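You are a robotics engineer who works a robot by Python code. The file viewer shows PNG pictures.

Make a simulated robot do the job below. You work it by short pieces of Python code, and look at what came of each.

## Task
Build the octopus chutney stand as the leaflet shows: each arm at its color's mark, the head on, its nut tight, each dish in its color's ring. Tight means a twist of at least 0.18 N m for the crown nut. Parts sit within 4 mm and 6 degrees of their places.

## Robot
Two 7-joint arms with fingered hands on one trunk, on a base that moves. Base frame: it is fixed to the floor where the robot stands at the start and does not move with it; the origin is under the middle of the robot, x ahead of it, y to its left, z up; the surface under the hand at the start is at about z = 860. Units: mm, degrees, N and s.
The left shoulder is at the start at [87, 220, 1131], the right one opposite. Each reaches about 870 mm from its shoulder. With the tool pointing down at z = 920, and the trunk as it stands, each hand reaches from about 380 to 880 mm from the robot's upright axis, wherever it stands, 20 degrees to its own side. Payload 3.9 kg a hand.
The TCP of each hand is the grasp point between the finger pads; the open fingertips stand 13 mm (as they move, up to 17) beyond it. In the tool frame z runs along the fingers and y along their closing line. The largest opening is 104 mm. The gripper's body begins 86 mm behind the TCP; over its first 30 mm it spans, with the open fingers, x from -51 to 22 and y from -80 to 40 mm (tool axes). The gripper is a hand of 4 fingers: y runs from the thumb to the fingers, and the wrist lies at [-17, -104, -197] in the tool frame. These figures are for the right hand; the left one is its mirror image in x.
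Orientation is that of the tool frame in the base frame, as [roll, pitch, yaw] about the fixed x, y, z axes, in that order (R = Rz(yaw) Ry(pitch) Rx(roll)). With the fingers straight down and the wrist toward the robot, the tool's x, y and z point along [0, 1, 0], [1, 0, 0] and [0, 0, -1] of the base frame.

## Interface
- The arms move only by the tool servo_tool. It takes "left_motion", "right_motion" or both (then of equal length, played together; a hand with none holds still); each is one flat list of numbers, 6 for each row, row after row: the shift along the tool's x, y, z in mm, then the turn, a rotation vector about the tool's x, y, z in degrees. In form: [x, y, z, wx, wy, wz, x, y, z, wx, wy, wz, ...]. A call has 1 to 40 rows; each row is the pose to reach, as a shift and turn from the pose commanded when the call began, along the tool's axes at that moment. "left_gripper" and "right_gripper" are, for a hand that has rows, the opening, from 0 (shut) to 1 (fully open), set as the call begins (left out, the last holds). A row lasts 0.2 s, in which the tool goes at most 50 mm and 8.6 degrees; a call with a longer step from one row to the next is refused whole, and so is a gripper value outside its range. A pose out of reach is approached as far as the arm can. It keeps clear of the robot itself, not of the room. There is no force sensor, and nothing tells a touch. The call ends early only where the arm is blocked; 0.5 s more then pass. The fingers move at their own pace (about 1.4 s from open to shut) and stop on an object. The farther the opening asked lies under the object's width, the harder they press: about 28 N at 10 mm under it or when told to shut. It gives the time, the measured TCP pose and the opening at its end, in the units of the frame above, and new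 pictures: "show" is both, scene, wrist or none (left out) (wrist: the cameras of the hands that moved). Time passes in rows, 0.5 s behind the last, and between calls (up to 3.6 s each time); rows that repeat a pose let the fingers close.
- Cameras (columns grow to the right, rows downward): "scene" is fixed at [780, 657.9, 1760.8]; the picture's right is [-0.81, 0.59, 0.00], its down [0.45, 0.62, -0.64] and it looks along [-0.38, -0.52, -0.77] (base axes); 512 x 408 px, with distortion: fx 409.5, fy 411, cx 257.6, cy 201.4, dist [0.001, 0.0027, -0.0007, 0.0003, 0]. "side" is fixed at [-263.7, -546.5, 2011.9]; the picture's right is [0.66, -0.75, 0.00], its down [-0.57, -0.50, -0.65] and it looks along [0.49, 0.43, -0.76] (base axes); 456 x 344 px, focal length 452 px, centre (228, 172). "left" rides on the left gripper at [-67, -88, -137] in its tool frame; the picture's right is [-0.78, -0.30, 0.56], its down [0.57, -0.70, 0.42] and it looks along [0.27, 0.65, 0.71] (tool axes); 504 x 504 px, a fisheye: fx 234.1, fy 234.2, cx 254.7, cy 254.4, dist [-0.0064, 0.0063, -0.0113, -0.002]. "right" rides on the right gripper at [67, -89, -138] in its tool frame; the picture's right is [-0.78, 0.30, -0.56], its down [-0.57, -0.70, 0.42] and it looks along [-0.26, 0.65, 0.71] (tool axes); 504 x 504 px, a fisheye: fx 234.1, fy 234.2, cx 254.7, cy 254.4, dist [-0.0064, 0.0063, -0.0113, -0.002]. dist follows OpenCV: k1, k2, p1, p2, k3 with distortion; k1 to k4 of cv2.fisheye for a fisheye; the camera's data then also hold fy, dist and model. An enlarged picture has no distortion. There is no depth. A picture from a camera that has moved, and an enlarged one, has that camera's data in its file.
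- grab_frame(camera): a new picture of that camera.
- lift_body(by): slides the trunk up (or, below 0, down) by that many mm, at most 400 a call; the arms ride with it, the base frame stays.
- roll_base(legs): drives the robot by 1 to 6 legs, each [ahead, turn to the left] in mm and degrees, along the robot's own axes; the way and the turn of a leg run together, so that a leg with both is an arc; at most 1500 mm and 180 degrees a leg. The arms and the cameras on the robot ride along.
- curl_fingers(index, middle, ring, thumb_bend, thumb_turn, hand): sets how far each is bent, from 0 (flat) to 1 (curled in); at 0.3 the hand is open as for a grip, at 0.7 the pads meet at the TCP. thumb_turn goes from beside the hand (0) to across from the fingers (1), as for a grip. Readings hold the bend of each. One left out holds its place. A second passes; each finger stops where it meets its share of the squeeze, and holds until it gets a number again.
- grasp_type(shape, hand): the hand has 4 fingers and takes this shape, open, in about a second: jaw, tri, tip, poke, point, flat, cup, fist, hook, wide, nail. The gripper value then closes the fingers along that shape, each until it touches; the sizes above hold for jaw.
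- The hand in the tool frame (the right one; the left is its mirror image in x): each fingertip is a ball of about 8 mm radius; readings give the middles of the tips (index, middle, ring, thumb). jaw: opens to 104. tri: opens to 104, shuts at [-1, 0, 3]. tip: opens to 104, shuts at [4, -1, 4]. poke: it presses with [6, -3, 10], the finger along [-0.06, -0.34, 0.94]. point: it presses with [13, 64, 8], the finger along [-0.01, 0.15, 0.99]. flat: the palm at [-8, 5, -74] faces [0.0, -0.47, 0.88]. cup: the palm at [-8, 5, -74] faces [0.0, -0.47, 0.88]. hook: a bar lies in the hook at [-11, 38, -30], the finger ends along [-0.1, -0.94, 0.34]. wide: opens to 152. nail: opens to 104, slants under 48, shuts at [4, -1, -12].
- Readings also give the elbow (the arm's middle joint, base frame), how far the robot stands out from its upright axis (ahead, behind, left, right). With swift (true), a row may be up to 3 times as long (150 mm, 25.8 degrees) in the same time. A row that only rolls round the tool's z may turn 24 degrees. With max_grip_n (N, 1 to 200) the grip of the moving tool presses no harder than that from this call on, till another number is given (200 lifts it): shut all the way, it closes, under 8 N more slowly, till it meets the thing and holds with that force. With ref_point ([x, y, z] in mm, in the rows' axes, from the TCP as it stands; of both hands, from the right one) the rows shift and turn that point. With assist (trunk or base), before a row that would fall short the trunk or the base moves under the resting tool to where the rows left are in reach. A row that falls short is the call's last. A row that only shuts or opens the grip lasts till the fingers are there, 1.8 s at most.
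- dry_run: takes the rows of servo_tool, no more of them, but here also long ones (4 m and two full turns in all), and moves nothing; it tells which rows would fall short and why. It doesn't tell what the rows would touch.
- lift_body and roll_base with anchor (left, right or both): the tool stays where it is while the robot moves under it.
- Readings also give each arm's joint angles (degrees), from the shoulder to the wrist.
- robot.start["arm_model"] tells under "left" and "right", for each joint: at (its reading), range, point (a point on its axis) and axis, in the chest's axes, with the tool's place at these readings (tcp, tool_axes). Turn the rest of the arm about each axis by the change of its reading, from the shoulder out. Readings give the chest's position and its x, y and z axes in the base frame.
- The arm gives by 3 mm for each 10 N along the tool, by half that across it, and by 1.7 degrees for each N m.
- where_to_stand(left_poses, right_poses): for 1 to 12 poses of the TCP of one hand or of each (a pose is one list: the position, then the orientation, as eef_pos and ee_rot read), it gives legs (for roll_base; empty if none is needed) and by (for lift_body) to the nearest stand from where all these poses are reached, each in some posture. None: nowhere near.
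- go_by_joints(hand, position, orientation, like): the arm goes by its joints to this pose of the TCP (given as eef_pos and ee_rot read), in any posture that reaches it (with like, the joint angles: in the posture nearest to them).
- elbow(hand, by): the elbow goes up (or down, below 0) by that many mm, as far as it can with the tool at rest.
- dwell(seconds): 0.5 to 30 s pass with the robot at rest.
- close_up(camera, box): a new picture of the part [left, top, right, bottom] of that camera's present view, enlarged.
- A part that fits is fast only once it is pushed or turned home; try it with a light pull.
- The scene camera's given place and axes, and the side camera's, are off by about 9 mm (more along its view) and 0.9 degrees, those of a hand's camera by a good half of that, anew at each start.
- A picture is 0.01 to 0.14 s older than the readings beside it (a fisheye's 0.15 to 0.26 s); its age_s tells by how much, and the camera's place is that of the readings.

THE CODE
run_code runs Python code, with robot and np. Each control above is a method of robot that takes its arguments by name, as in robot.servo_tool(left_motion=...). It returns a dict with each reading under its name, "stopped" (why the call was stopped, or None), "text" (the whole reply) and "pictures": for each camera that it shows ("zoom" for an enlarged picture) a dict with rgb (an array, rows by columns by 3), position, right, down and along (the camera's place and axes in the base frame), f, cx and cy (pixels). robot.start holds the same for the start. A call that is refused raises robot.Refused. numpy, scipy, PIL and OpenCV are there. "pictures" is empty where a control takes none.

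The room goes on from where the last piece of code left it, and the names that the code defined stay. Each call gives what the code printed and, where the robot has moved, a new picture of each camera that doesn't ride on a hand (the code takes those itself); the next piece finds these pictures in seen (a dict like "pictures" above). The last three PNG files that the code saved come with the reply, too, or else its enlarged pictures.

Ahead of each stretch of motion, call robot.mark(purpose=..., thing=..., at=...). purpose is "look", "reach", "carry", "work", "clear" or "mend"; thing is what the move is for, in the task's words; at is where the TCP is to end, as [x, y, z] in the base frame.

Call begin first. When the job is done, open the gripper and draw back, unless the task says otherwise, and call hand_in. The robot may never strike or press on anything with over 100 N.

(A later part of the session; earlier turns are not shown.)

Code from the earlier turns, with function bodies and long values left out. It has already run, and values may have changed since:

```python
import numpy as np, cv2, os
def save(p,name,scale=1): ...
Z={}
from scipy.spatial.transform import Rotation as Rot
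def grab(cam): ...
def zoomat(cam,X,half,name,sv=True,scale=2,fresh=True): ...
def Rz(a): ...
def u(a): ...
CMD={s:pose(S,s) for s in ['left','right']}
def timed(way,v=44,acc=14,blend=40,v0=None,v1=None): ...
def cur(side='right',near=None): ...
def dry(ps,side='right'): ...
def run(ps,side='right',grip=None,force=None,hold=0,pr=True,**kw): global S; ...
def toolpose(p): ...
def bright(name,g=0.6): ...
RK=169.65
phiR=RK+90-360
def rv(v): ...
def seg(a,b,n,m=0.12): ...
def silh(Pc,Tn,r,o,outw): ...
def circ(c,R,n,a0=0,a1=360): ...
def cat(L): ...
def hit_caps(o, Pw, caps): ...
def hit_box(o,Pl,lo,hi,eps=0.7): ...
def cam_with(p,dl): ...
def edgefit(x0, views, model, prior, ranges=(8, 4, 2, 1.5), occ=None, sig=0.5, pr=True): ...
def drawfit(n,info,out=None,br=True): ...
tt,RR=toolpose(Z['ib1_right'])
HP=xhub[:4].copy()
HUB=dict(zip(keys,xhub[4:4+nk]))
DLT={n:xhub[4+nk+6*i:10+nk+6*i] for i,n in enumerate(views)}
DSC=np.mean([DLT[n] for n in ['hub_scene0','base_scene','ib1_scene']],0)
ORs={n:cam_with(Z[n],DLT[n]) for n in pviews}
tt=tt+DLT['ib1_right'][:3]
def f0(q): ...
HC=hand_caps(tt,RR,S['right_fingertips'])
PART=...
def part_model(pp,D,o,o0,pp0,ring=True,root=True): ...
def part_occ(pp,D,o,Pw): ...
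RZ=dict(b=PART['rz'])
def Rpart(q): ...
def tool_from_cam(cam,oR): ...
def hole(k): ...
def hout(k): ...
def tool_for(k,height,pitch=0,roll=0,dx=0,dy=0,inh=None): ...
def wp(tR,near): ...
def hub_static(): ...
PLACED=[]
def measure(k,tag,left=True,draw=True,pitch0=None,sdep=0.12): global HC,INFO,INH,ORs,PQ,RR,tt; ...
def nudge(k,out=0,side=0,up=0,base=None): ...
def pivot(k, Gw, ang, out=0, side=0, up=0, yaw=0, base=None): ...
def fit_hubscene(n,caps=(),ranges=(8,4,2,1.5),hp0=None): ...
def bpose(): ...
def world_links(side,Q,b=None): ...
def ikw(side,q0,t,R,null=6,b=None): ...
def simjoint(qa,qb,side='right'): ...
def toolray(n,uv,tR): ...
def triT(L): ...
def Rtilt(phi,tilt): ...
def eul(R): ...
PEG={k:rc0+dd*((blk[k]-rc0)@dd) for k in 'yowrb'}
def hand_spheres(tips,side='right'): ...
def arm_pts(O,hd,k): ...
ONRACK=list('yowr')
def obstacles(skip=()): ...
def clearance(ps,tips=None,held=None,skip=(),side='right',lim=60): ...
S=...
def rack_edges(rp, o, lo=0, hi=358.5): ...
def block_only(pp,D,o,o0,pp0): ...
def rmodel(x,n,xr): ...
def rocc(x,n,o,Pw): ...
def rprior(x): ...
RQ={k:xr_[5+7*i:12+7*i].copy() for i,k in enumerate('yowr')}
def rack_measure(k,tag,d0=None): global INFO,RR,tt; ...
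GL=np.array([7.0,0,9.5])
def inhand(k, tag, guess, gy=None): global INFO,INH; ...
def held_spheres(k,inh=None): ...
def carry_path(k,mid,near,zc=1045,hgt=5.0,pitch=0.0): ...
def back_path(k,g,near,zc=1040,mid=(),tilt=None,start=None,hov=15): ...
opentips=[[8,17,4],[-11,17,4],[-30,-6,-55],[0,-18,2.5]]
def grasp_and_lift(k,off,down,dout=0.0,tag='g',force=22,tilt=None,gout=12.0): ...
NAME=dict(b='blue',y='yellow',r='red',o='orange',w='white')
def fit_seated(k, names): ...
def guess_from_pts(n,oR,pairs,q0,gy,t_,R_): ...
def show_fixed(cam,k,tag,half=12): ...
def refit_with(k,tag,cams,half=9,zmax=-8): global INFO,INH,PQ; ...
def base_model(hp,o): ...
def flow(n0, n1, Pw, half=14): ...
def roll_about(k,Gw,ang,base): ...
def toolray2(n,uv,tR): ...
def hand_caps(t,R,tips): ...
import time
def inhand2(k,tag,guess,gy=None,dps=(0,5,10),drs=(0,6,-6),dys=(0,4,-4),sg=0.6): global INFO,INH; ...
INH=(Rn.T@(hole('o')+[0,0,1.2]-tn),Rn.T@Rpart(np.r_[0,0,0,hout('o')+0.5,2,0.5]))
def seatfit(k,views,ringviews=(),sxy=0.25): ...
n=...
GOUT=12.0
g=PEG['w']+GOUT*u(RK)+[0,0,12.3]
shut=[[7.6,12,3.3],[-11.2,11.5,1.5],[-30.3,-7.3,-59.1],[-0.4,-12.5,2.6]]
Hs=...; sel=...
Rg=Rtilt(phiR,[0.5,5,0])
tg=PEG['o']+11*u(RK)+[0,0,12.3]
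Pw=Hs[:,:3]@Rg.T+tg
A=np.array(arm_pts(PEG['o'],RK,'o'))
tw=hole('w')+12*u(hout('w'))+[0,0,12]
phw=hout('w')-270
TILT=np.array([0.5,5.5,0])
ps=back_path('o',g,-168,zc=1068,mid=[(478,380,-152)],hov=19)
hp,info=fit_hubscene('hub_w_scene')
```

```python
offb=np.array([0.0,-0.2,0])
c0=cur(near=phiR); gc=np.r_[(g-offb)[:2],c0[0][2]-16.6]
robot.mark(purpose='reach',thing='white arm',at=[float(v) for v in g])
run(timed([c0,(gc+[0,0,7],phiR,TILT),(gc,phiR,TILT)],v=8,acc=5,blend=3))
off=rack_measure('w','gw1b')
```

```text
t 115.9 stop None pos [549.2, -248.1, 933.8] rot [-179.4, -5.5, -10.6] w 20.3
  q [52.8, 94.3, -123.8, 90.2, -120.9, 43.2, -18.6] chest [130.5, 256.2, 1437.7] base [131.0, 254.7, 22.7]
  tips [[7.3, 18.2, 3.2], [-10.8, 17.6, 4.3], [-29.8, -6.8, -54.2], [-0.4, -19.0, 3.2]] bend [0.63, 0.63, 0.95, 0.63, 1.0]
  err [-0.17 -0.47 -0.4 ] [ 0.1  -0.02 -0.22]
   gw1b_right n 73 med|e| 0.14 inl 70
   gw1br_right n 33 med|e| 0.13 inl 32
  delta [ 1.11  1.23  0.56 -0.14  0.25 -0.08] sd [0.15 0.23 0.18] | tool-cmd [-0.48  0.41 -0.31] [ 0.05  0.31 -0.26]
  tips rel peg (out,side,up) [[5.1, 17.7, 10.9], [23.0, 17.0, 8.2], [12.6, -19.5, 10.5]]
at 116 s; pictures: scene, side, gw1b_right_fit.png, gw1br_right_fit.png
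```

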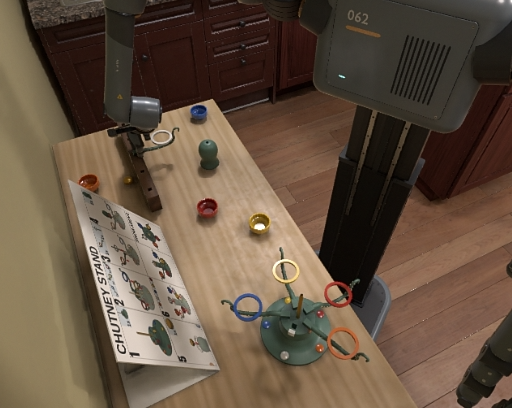

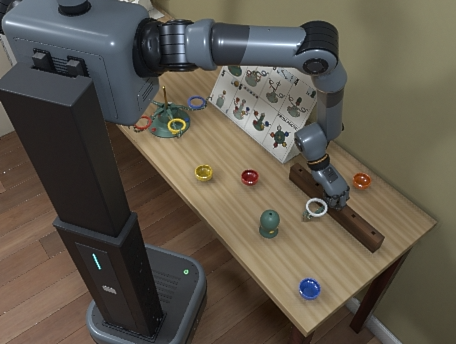

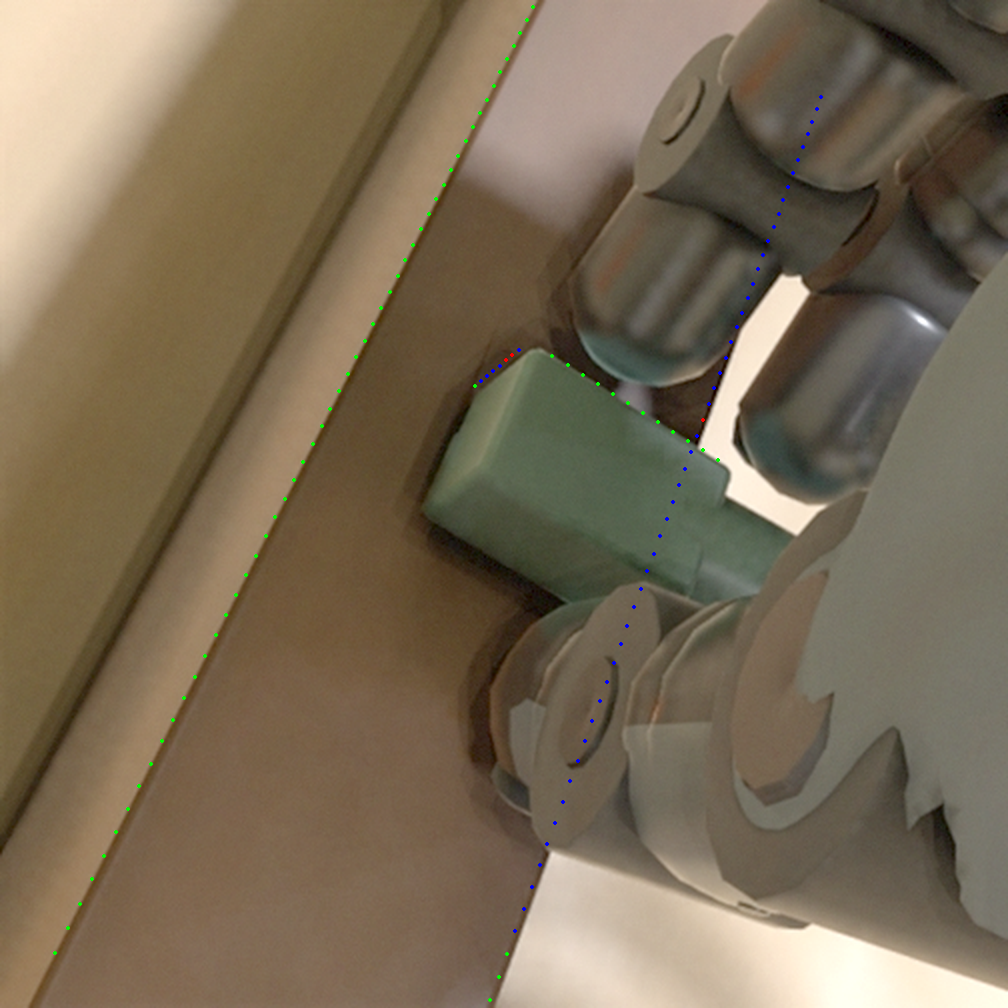

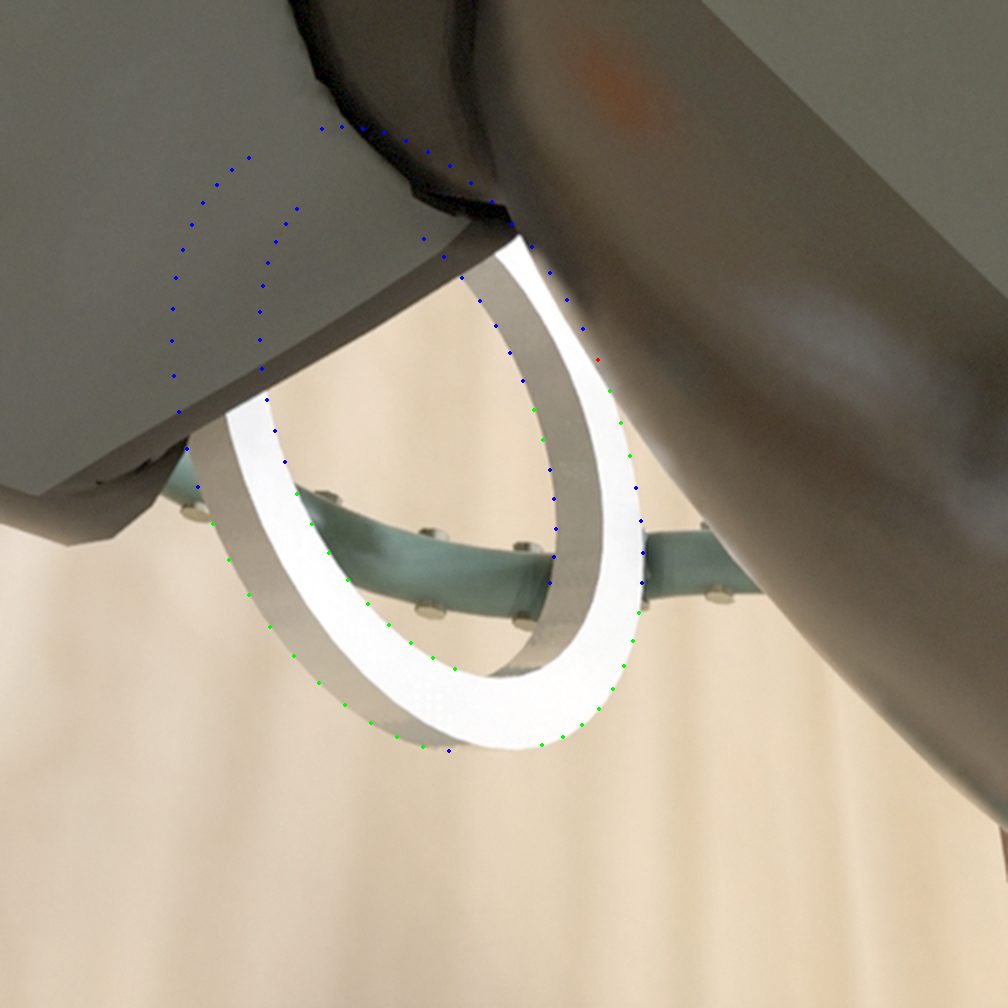

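```python
k='w'; tag='gw'
gc=CMD['right'][0]+[0,0,-1.5]-0.4*u(RK+90)-0.3*u(RK)
run([(gc,CMD['right'][1])],pr=False)
run([CMD['right']],grip=0,force=28)
zoomat('right',gc,36,tag+'2_right',sv=False); save(Z[bright(tag+'2_right')],tag+'2_right.png',2)
tp=np.array(S['right_fingertips'])
if tp[0,1]-tp[3,1]>20.5:
    ONRACK.remove(k)
    Rg=Rtilt(phiR,TILT); guess=(np.array([GOUT-1.5,2.0,13.0]),Rg.T@Rpart(np.r_[RQ[k][:4],4.5,-1]))
    robot.mark(purpose='carry',thing=NAME[k]+' arm',at=[float(v) for v in hole(k)+12*u(hout(k))+[0,0,12]])
    run(timed([cur(near=phiR),(gc+[0,0,45],phiR,TILT)],v=12,acc=4,v1=4))
    inhand(k,tag+'3',guess,gy=2.2)
```

```text
t 117.9 stop None pos [548.1, -248.7, 933.0] rot [-179.5, -5.4, -10.6] w 7.6
  q [52.6, 93.9, -123.7, 89.8, -120.8, 43.1, -18.6] chest [130.5, 256.3, 1437.7] base [131.0, 254.7, 22.7]
  tips [[7.9, 11.8, 4.0], [-10.4, 11.2, 3.9], [-30.3, -7.7, -59.1], [-0.2, -10.8, 2.2]] bend [0.67, 0.68, 0.99, 0.67, 1.0]
  err [-1.64 -1.41  0.3 ] [ 0.02  0.1  -0.23]
t 119.5 stop None pos [549.2, -249.8, 978.0] rot [-179.4, -5.5, -10.6] w 7.5
  q [56.7, 104.1, -122.1, 97.2, -121.2, 47.4, -24.5] chest [130.3, 256.0, 1437.7] base [131.0, 254.7, 22.7]
  tips [[7.9, 11.8, 4.0], [-10.4, 11.2, 3.9], [-29.6, -5.0, -63.9], [-0.2, -10.8, 2.2]] bend [0.67, 0.68, 1.0, 0.67, 1.0]
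  err [-0.54 -2.51  0.3 ] [ 0.1  -0.02 -0.22]
  inliers 83 O in hand [10.28  1.61 12.26] grip pt [3.38 2.06 2.7 ] yaw 359.8523648102324 pitch 4.960539155072457 roll -3.5484713799149263
at 120 s; pictures: scene, side, gw2_right.png, gw3p_right_fit.png, gw3r_right_fit.png
```

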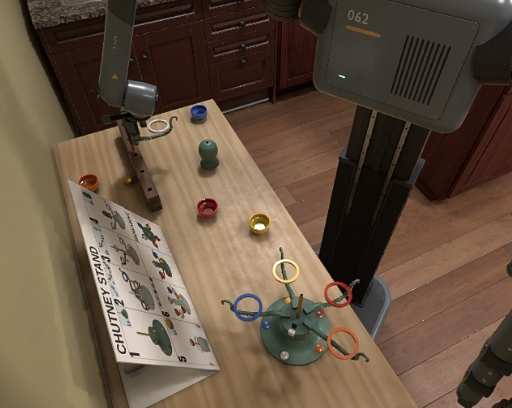

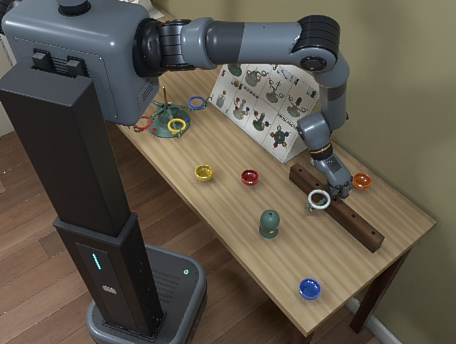

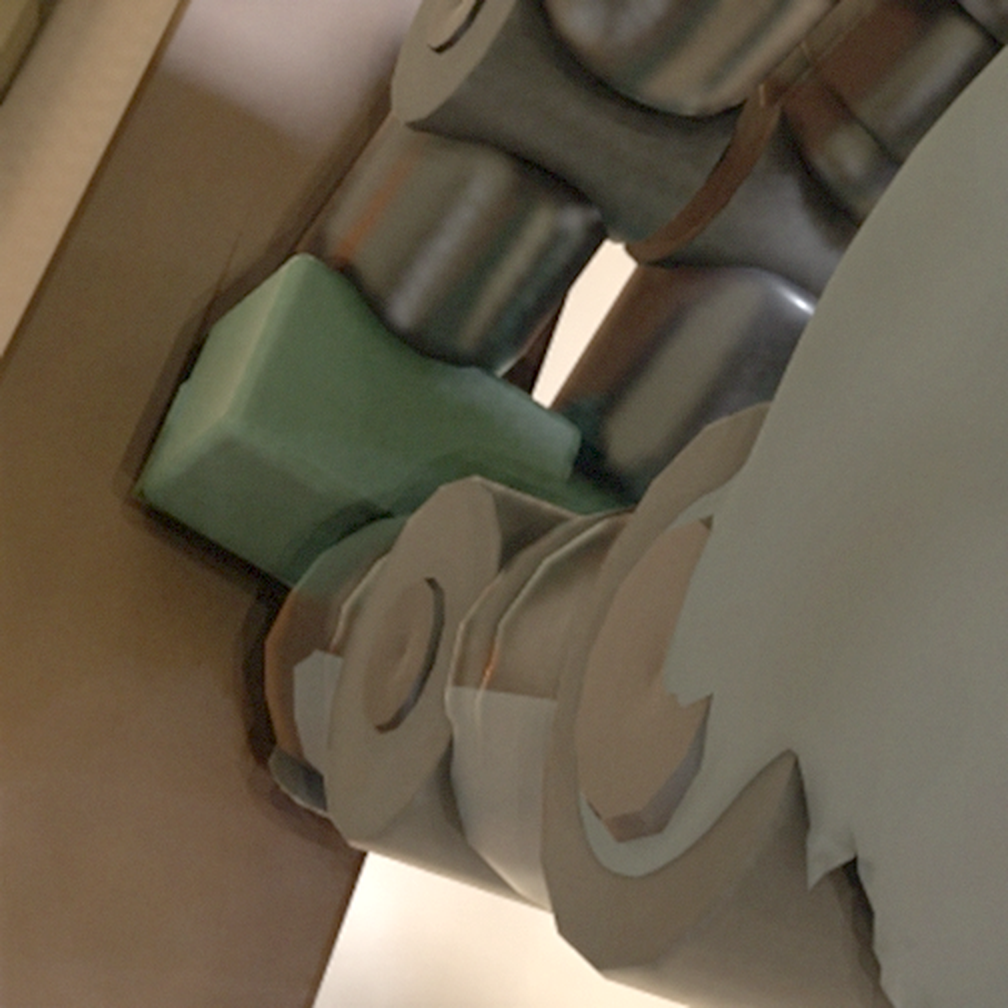

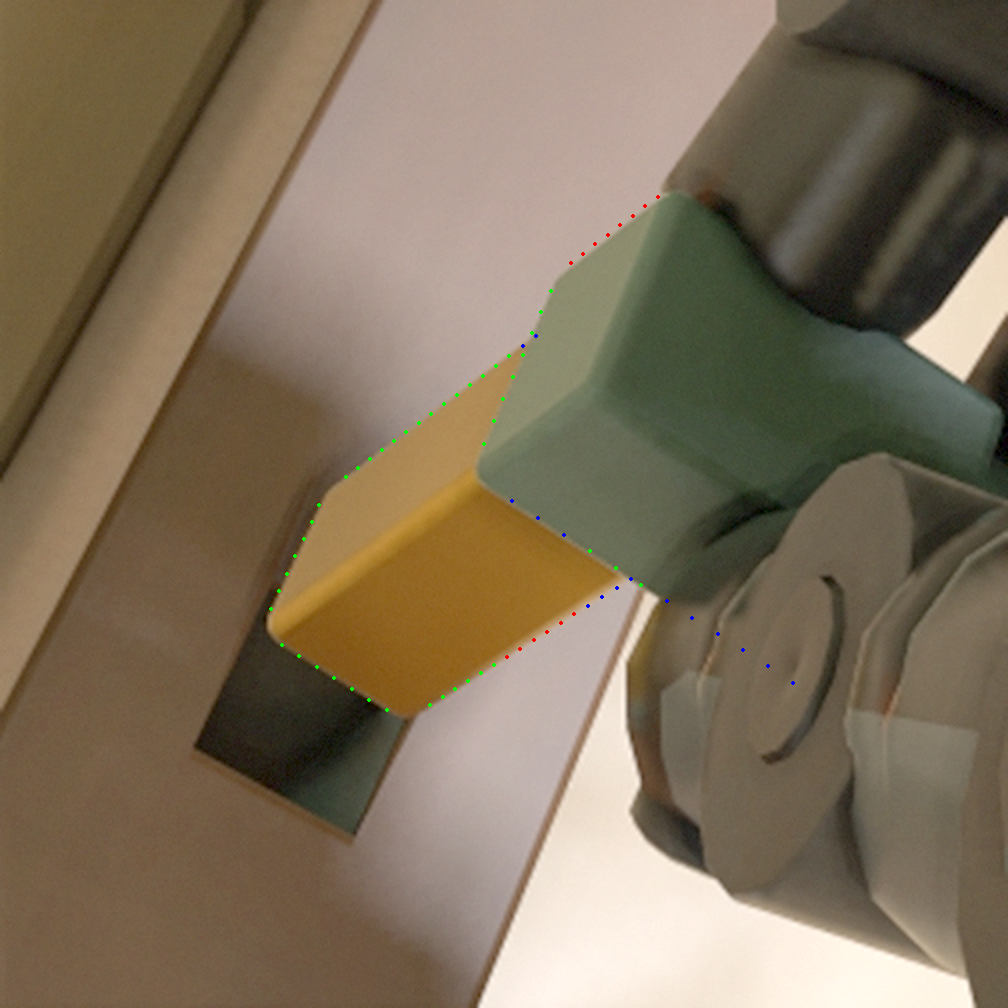

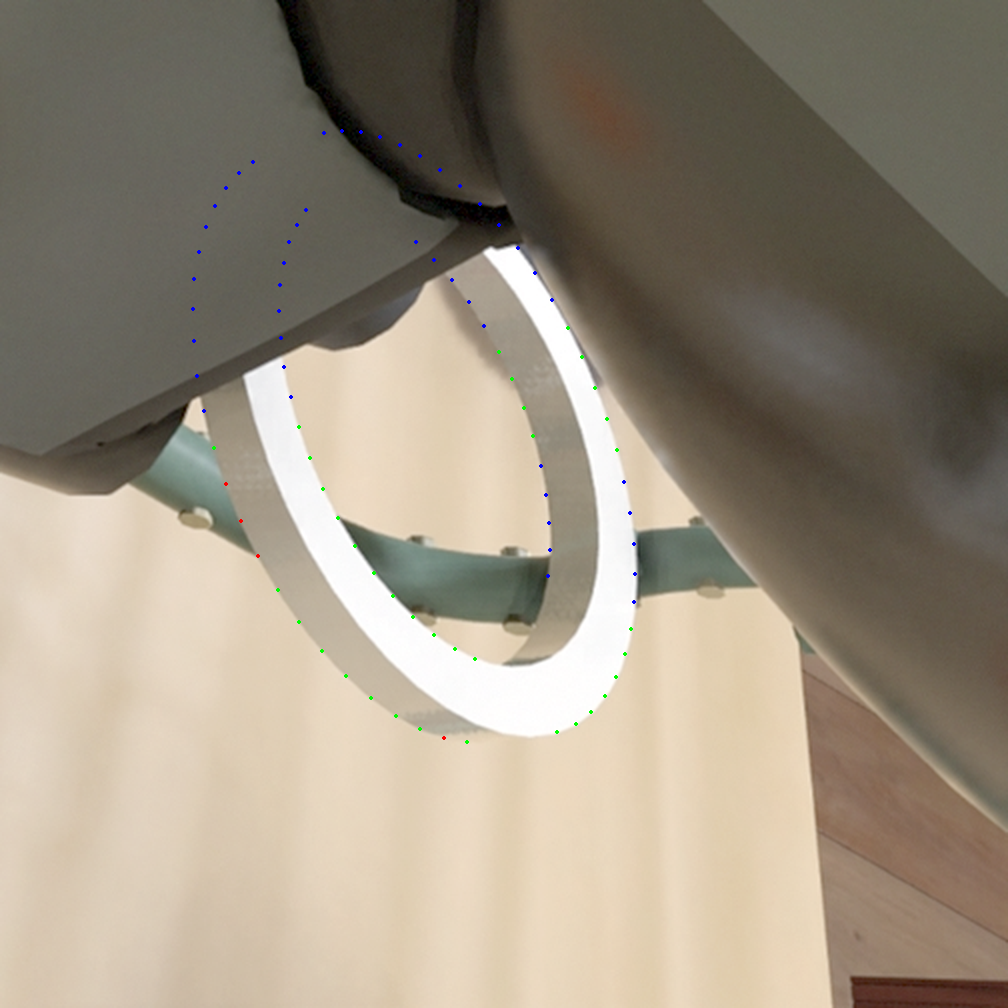

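```python
OFF=[np.array([-0.8,-0.3,1.2])]
def carry_path(k,mid,near,zc=1045,hgt=5.0,pitch=0.0,dx=0,roll=0):
    c0=cur(near=phiR); tg,Rg=tool_for(k,hgt,pitch=pitch,dx=dx,roll=roll); w=wp((tg-OFF[0],Rg),near); e=u(hout(k))
    way=[c0,(np.r_[c0[0][:2],zc],c0[1],c0[2])]+[(np.r_[m[0],m[1],zc],m[2],(c0[2]+w[2])/2) for m in mid]+[(np.r_[(w[0]+14*e)[:2],zc],w[1],w[2]),(w[0]+[0,0,18]+2*e,w[1],w[2]),w]
    return timed(way,v=42,acc=10,blend=[0,45]+[80]*len(mid)+[45,12,0],v1=1.2)
ps=carry_path('w',[(535,300,-215)],hout('w')-270,zc=1075,hgt=6,pitch=-4.5,dx=2.0,roll=1)
print(len(ps),wp(ps[-1],-240)); clearance(ps,held=held_spheres('w')); clearance(ps[2:-6],held=held_spheres('w'))
INHd=(INH[0]+[2.5,0,-0.5],INH[1]@rv([-4,14,0])); clearance(ps[3:],held=held_spheres('w',INHd))
r=dry(ps)
```

```text
26 (array([528.34, 434.17, 974.84]), np.float64(-239.835894879609), array([-3.88, -3.89,  0.13]))
{'post': (9.3, 25, array([12.,  2.,  6.])), 'stand b': (13.0, 25, array([10.,  1., 33.])), 'stand y': (28.9, 25, array([10.,  1., 33.])), 'stand r': (29.0, 25, array([10.,  1., 33.])), 'stand o': (13.4, 25, array([10.,  1., 33.]))}
{'post': (55.6, 17, array([-10.,  26.,  -6.]))}
{'post': (6.4, 22, array([18., -1., 32.])), 'stand b': (7.3, 22, array([18., -1., 32.])), 'stand y': (21.3, 22, array([18., -1., 32.])), 'stand r': (22.4, 22, array([18., -1., 32.])), 'stand o': (10.3, 22, array([18., -1., 32.]))}
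26 every row is in reach
right fingertips at the last pose, as now bent (base frame): [[515.0, 441.0, 972.0], [532.0, 450.0, 973.0], [555.0, 439.0, 1041.0], [534.0, 425.0, 973.0]]
at 120 s; pictures: scene, side
```

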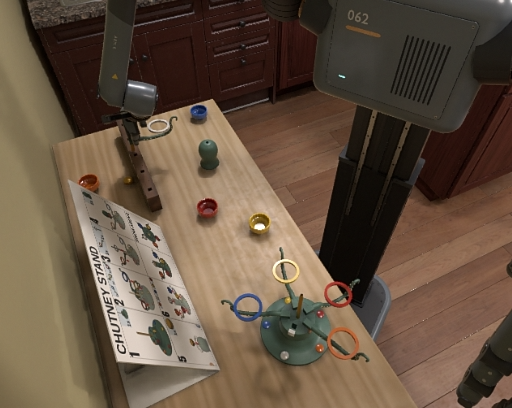

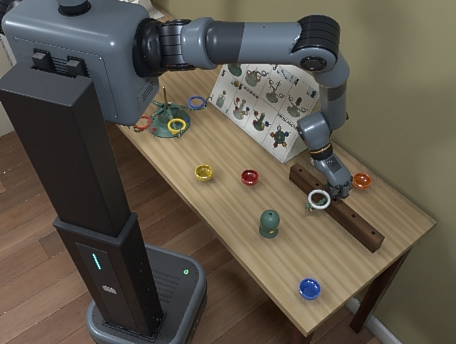

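```python
run(ps,hold=2); print(S['right_elbow'] if 'right_elbow' in S else '')
inhand('w','iw1h',(INH[0]+[1,0,-0.2],INH[1]@rv([-1,3,0])),gy=2.2)
```

```text
t 125.2 stop None pos [528.7, 433.0, 974.7] rot [176.0, 3.6, -150.3] w 7.1
  q [61.6, 44.5, -101.9, 85.5, -47.6, 23.3, 93.2] chest [130.8, 256.3, 1437.9] base [131.0, 254.7, 22.6]
  tips [[7.3, 12.3, 2.5], [-10.4, 10.4, 3.2], [-29.6, -5.0, -63.9], [-0.2, -10.8, 2.2]] bend [0.67, 0.69, 1.0, 0.67, 1.0]
  err [ 0.36 -1.17 -0.14] [-0.04  0.3  -0.19]
[567.0, 48.4, 1350.4]
  inliers 90 O in hand [11.42  1.2  12.02] grip pt [3.61 1.85 3.2 ] yaw -1.0097564733285225 pitch 1.5752180702156922 roll -0.7501781451717919
at 125 s; pictures: scene, side, iw1hp_right_fit.png, iw1hr_right_fit.png
```

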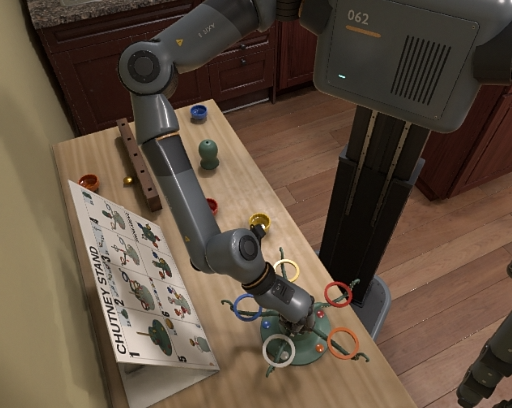

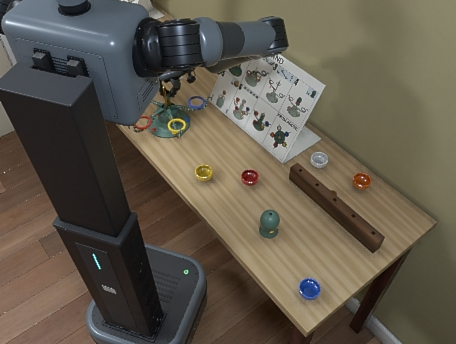

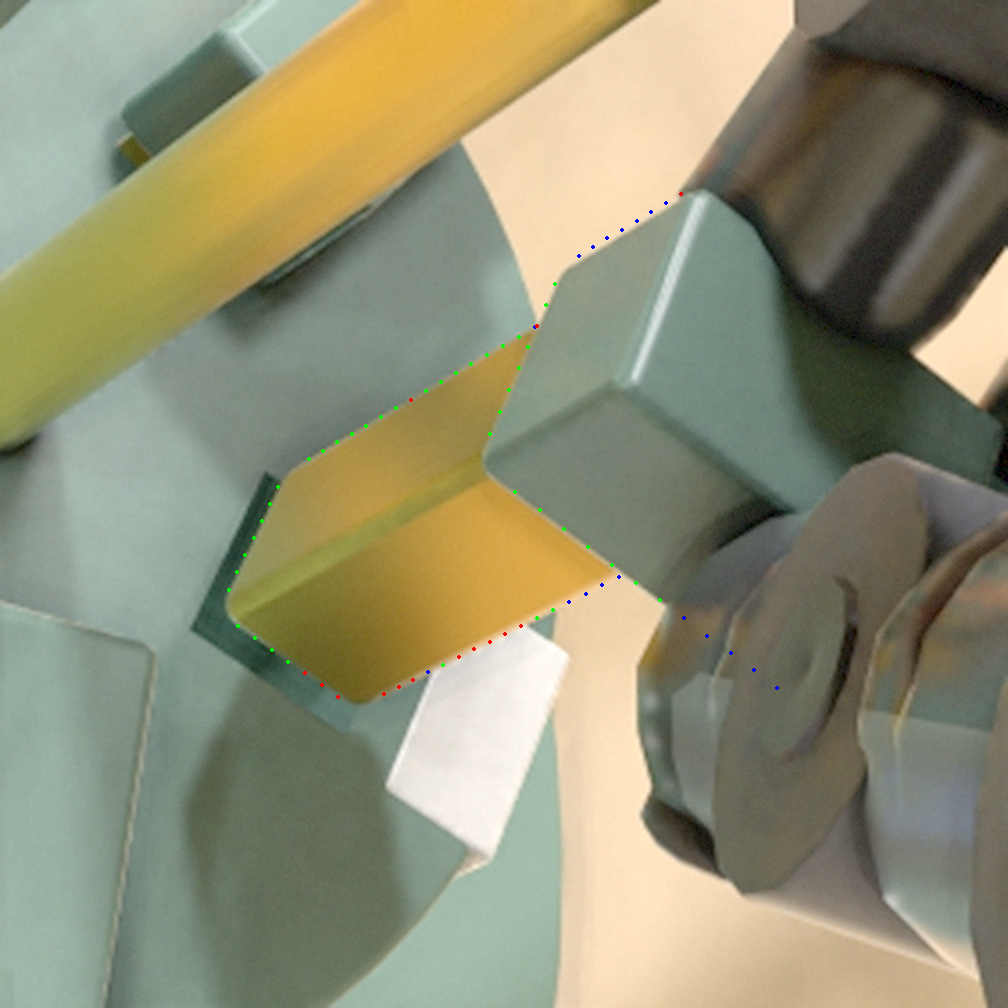

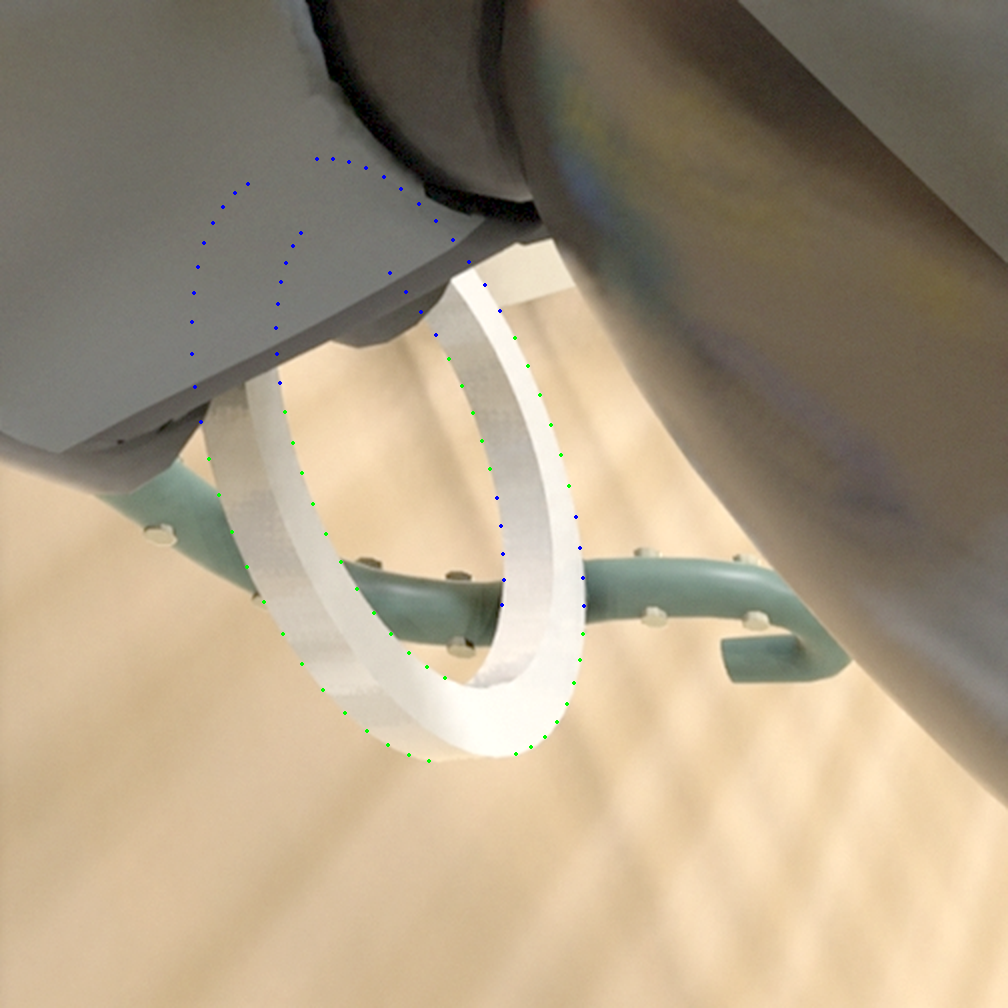

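```python
e=measure('w','iw1',left=False,sdep=0.15,draw=False); drawfit('iw1_right',INFO)
show_fixed('side','w','iw1'); show_fixed('scene','w','iw1')
```

```text
hub inliers 38 of 42
  right cam delta [-0.39 -0.43  3.13  0.02 -0.09  0.04] | tool-cmd [ 0.21 -1.89  1.73] [-0.03  0.29 -0.22]
   iw1p_right n 64 med|e| 0.44 inl 42
   iw1r_right n 44 med|e| 0.24 inl 40
  TIP rel hole (out,side,up) [-1.81 -2.86  6.4 ]  yaw err -0.80 pitch 1.53 roll -0.72 rz 39.3 sd [0.01 0.12 0.16 0.07 0.04 0.06]
  O rel hole [-1.1  -2.54 32.86] in hand [11.34  1.35 12.29] change [-0.08  0.15  0.27] [ 0.05  0.05 -0.05]
  post top in tool [ 27.79   8.87 -58.68]
at 125 s; pictures: iw1_right_fit.png, iw1_side_fit.png, iw1_scene_fit.png
```

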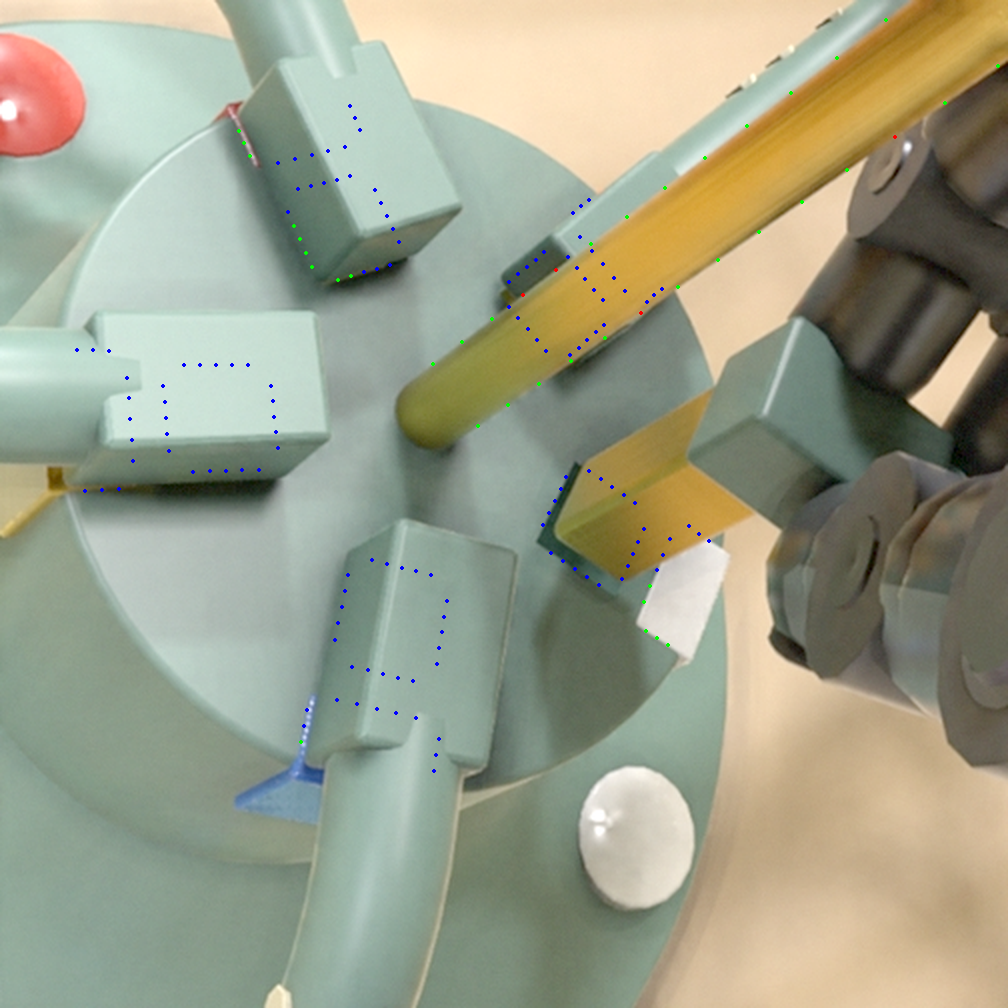

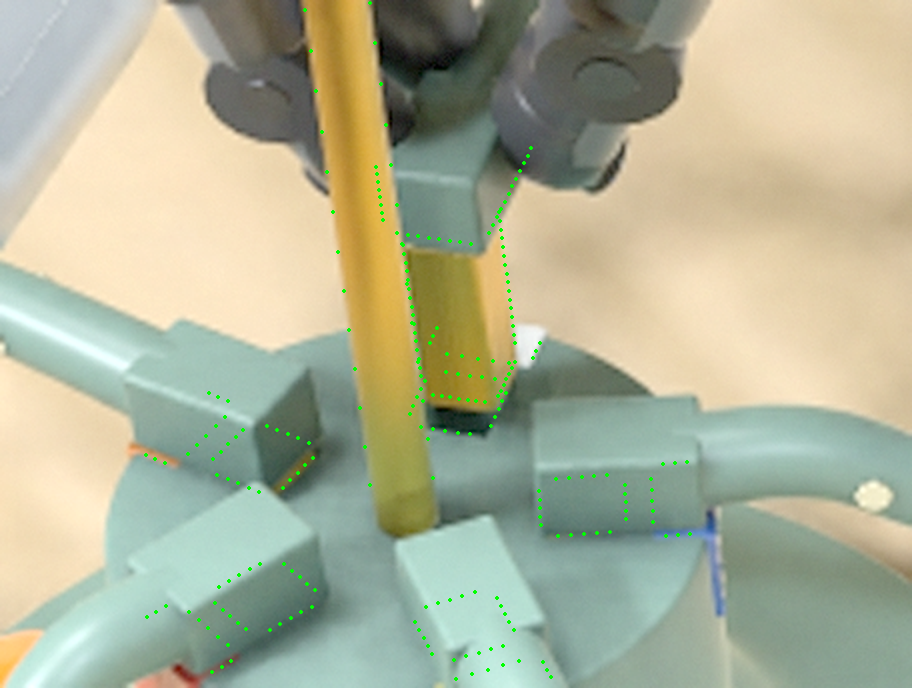

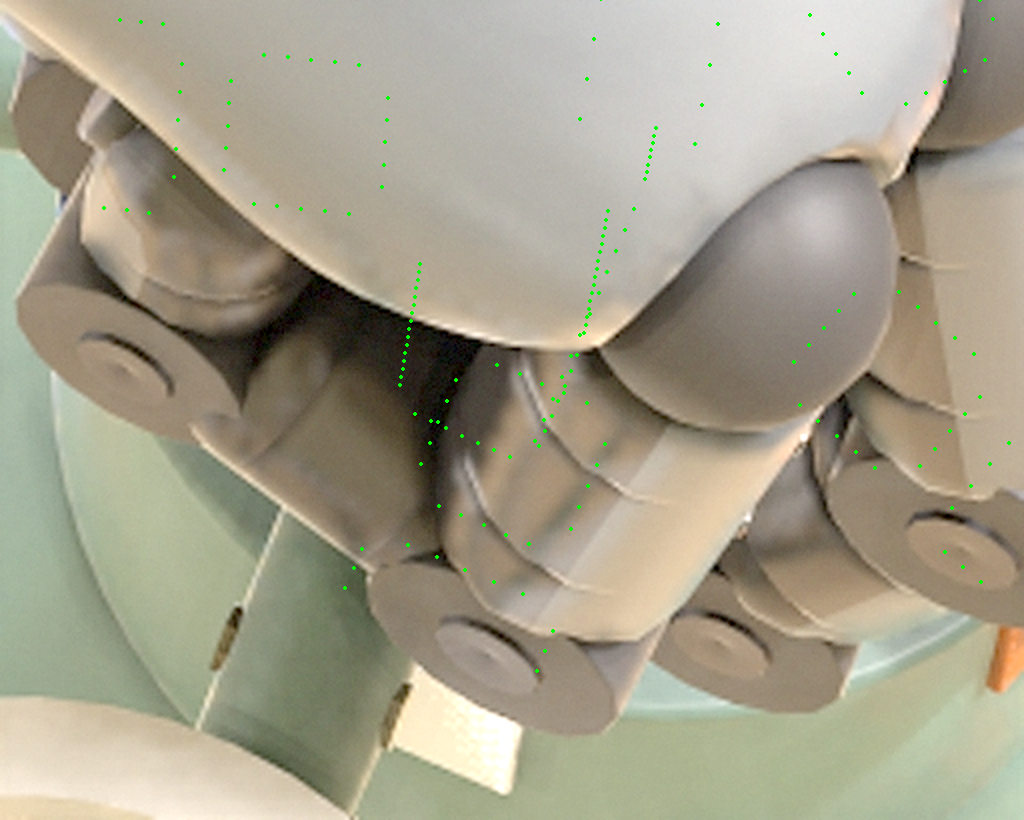

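```python
def rim_pts(o,Rr,n=60,span=80):
    az=np.degrees(np.arctan2(HP[1]-o[1],HP[0]-o[0])); return circ(HP[:3],Rr,n,az-span,az+span)
def blocks_occ(o,Pw,ks=None):
    m=np.zeros(len(Pw),bool)
    for k_ in (ks or PLACED):
        q=np.r_[hole(k_)+[0,0,0.6]+0.4*u(hout(k_)),hout(k_),2,0]; R=Rpart(q)
        m|=hit_box(R.T@(o-q[:3]),(Pw-q[:3])@R,[-7.2,-7.6,-1],[17,7.6,12.9],1.5)
        m|=hit_caps(o,Pw,[(hole(k_)+[0,0,6]+16*u(hout(k_)),hole(k_)+[0,0,6]+60*u(hout(k_)),9)])
    return m
for n,oR,ks in [('hub_w_scene',cam_with(Z['hub_w_scene'],DSC),'byro'),('io1_right',cam_with(Z['io1_right'],np.array([-0.86,-0.73,2.58,-0.12,0.13,0.04])),'byr')]:
    x,sd,info=edgefit([37.5],[n],lambda x,n,xr:(oR,)+rim_pts(oR[0],x[0]),lambda x:(x-37.5)/2,(8,4,2),lambda x,n,o,Pw:blocks_occ(o,Pw,list(ks))|hit_caps(o,Pw,[(HP[:3],HP[:3]+[0,0,102],5.0)]))
    print(x,sd); drawfit(n,info)
```

```text
   hub_w_scene n 31 med|e| 0.18 inl 29
[37.75] [0.05]
   io1_right n 25 med|e| 0.30 inl 19
[37.46] [0.04]
at 125 s; pictures: hub_w_scene_fit.png, io1_right_fit.png
```

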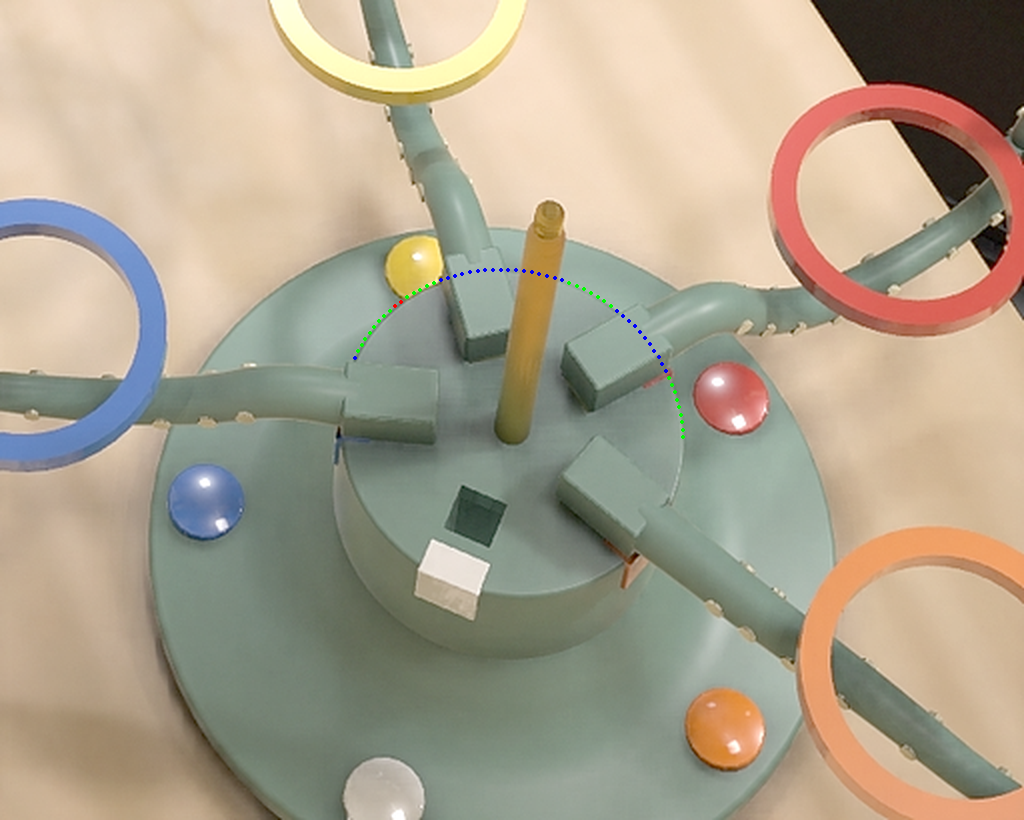

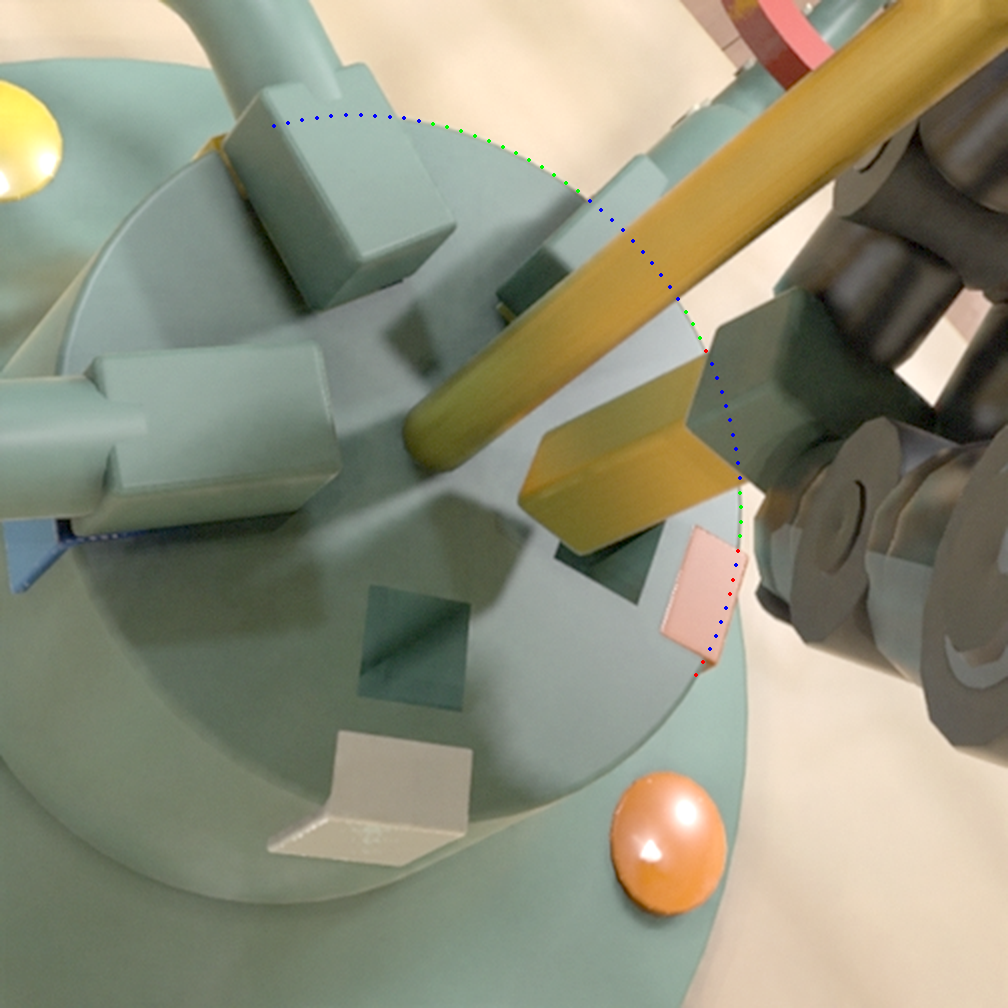

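```python
def hubw_model(k,o):
    Pm,Tm=hub_static(); R=Rz(HP[3]); Pm=Pm@R.T+HP[:3]; Tm=Tm@R.T
    l=(Pm-HP[:3])@Rz(hout(k)); sel=(l[:,0]>10)&(np.abs(l[:,1])<8)
    Pc,Tn=seg(HP[:3]+[0,0,6],HP[:3]+[0,0,88],14,0); side=np.cross([0,0,1],HP[:3]-o)
    az=np.degrees(np.arctan2(o[1]-HP[1],o[0]-HP[0]))
    return cat([(Pm[sel],Tm[sel]),silh(Pc,Tn,HUB['rp'],o,side),silh(Pc,Tn,HUB['rp'],o,-side),rim_pts(o,37.55,64,100),circ(HP[:3],HUB['rp'],8,az-70,az+85)])
def measure2(k,tag,sdep=0.3,side=True,draw=True):
    global INH,ORs,tt,RR,HC,INFO,PQ
    pr_=grab('right'); tc,Rc=CMD['right']; tt,RR=tc+OFF[0],Rc
    d0=np.r_[tt-toolpose(pr_)[0],0,0,0]; t_,R_=toolpose(pr_); O=t_+R_@INH[0]; Rp=R_@INH[1]
    zoomat('right',(HP[:3]+hole(k))/2+[0,0,8]-d0[:3],54,tag+'_right',sv=False,fresh=False)
    zoomat('right',O-Rp@[0,0,12],26,tag+'p_right',sv=False,fresh=False)
    zoomat('right',O+Rp@[84,0,RZ[k]-3],44,tag+'r_right',sv=False,fresh=False)
    views=[tag+'_right',tag+'p_right',tag+'r_right']
    if side: zoomat('side',hole(k)+[0,0,8]-8*u(hout(k)),12,tag+'_side',sv=False); views.append(tag+'_side')
    O=tt+RR@INH[0]; Rp=RR@INH[1]; yaw=np.degrees(np.arctan2(Rp[1,0],Rp[0,0])); yaw+=360*round((hout(k)-yaw)/360); w=np.degrees(Rot.from_matrix(Rz(-yaw)@Rp).as_rotvec())
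    x0=np.r_[O,yaw,w[1],w[0],d0,0,0,0]; HC=hand_caps(tt,RR,S['right_fingertips']); G0=INH[0]+INH[1]@GL; NH={}
    def cam(x,n): return cam_with(Z[n],DLT['hub_side0']+np.r_[x[12:15],0,0,0]) if n.endswith('side') else cam_with(Z[n],x[6:12])
    def model(x,n,xr):
        oR=cam(x,n); o0=cam(xr,n)[0]
        if n.endswith('r_right'): NH[n]=0; return (oR,)+part_model(x[:6],dict(PART,rz=RZ[k]),oR[0],o0,xr[:6],root=False)
        H=hubw_model(k,o0); NH[n]=len(H[0])
        if n==tag+'_right': return (oR,)+H
        return (oR,)+cat([H,part_model(x[:6],PART,oR[0],o0,xr[:6],ring=False)])
    def occ(x,n,o,Pw):
        if n.endswith('r_right'): return part_occ(x[:6],PART,o,Pw)|hit_caps(RR.T@(o-tt),(Pw-tt)@RR,[([0,-10,2],[-2,-30,-35],9),([-2,-30,-35],[-5,-22,-90],13)])
        nh=NH[n]; m=np.zeros(len(Pw),bool); R=Rpart(x); ol=R.T@(o-x[:3]); Pl=(Pw-x[:3])@R; Ph=Pw[:nh]; rr=np.hypot(*(Ph-HP[:3]).T[:2])
        m[:nh]=hit_box(ol,Pl[:nh],[-5.3,-5.3,-26.9],[5.3,5.3,0],-0.3)|hit_box(ol,Pl[:nh],[-7,-7.4,-.6],[17,7.4,12.6],0)|blocks_occ(o,Ph)
        m[:nh]|=(rr>37.3)&(np.abs(((Ph-HP[:3])@Rz(hout(k)))[:,1])<9)&(((Ph-HP[:3])@u(hout(k)))>0)
        m[:nh]|=hit_caps(o,Ph,[(HP[:3],HP[:3]+[0,0,102],4.6)])&(rr>6)
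        m[nh:]=part_occ(x[:6],PART,o,Pw[nh:])|(Pw[nh:,2]<HP[2]+0.5)|hit_caps(o,Pw[nh:],[(HP[:3],HP[:3]+[0,0,102],4.6)])|blocks_occ(o,Pw[nh:])
        return m|hit_caps(o,Pw,[(a,b,r-1.5) for a,b,r in HC])
    def pri(x):
        t2,R2=tool_from_cam('right',cam(x,views[0])); G=R2.T@(x[:3]+Rpart(x)@GL-t2)
        return np.r_[(G-G0)/[2,sdep,2],(x[6:9]-d0[:3])/4,x[9:12]/0.2,x[12:15]/0.5]
    x,sd,INFO=edgefit(x0,views,model,pri,(14,8,4,2,1.5),occ)
    ORs={n:cam(x,n) for n in views}; tt,RR=tool_from_cam('right',ORs[views[0]]); HC=hand_caps(tt,RR,S['right_fingertips'])
    PQ=np.r_[x[:6],RZ[k]]; Rp=Rpart(x); tip=x[:3]-Rp@[0,0,PART['Lp']]; e=Rz(-hout(k))@(tip-hole(k)); old=INH; INH=(RR.T@(x[:3]-tt),RR.T@Rp)
    print('  tool-cmd',tt-tc,'cam rot',x[9:12],'side shift',x[12:15])
    print('  TIP rel hole (out,side,up)',e,' yaw err %.2f pitch %.2f roll %.2f'%(x[3]-hout(k),x[4],x[5]),'sd',sd[:3])
    print('  O rel hole',Rz(-hout(k))@(x[:3]-hole(k)),'in hand',INH[0],'change',INH[0]-old[0],np.degrees(Rot.from_matrix(old[1].T@INH[1]).as_rotvec()))
    print('  post top in tool',RR.T@(HP[:3]+[0,0,103]-tt))
    if draw:
        for n in views:
            if not n.endswith('r_right'): drawfit(n,INFO)
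    return e
OFF=[tt-CMD['right'][0]]
t0=time.time(); e=measure2('w','iw1'); print(time.time()-t0)
```

```text
iw1_right n 73 med|e| 0.24 inl 65
   iw1p_right n 93 med|e| 0.31 inl 73
   iw1r_right n 44 med|e| 0.10 inl 44
   iw1_side n 97 med|e| 0.47 inl 65
  tool-cmd [ 0.17 -1.79  0.62] cam rot [ 0.81 -0.02 -0.01] side shift [0.24 0.28 0.15]
  TIP rel hole (out,side,up) [-1.59 -2.45  5.37]  yaw err -0.86 pitch 1.12 roll -0.20 sd [0.02 0.06 0.09]
  O rel hole [-1.07 -2.37 31.84] in hand [11.4   1.25 12.15] change [ 0.05 -0.1  -0.13] [-0.2  -0.1  -0.01]
  post top in tool [ 27.39   9.55 -59.84]
18.33349347114563
at 125 s; pictures: iw1_right_fit.png, iw1p_right_fit.png, iw1_side_fit.png
```

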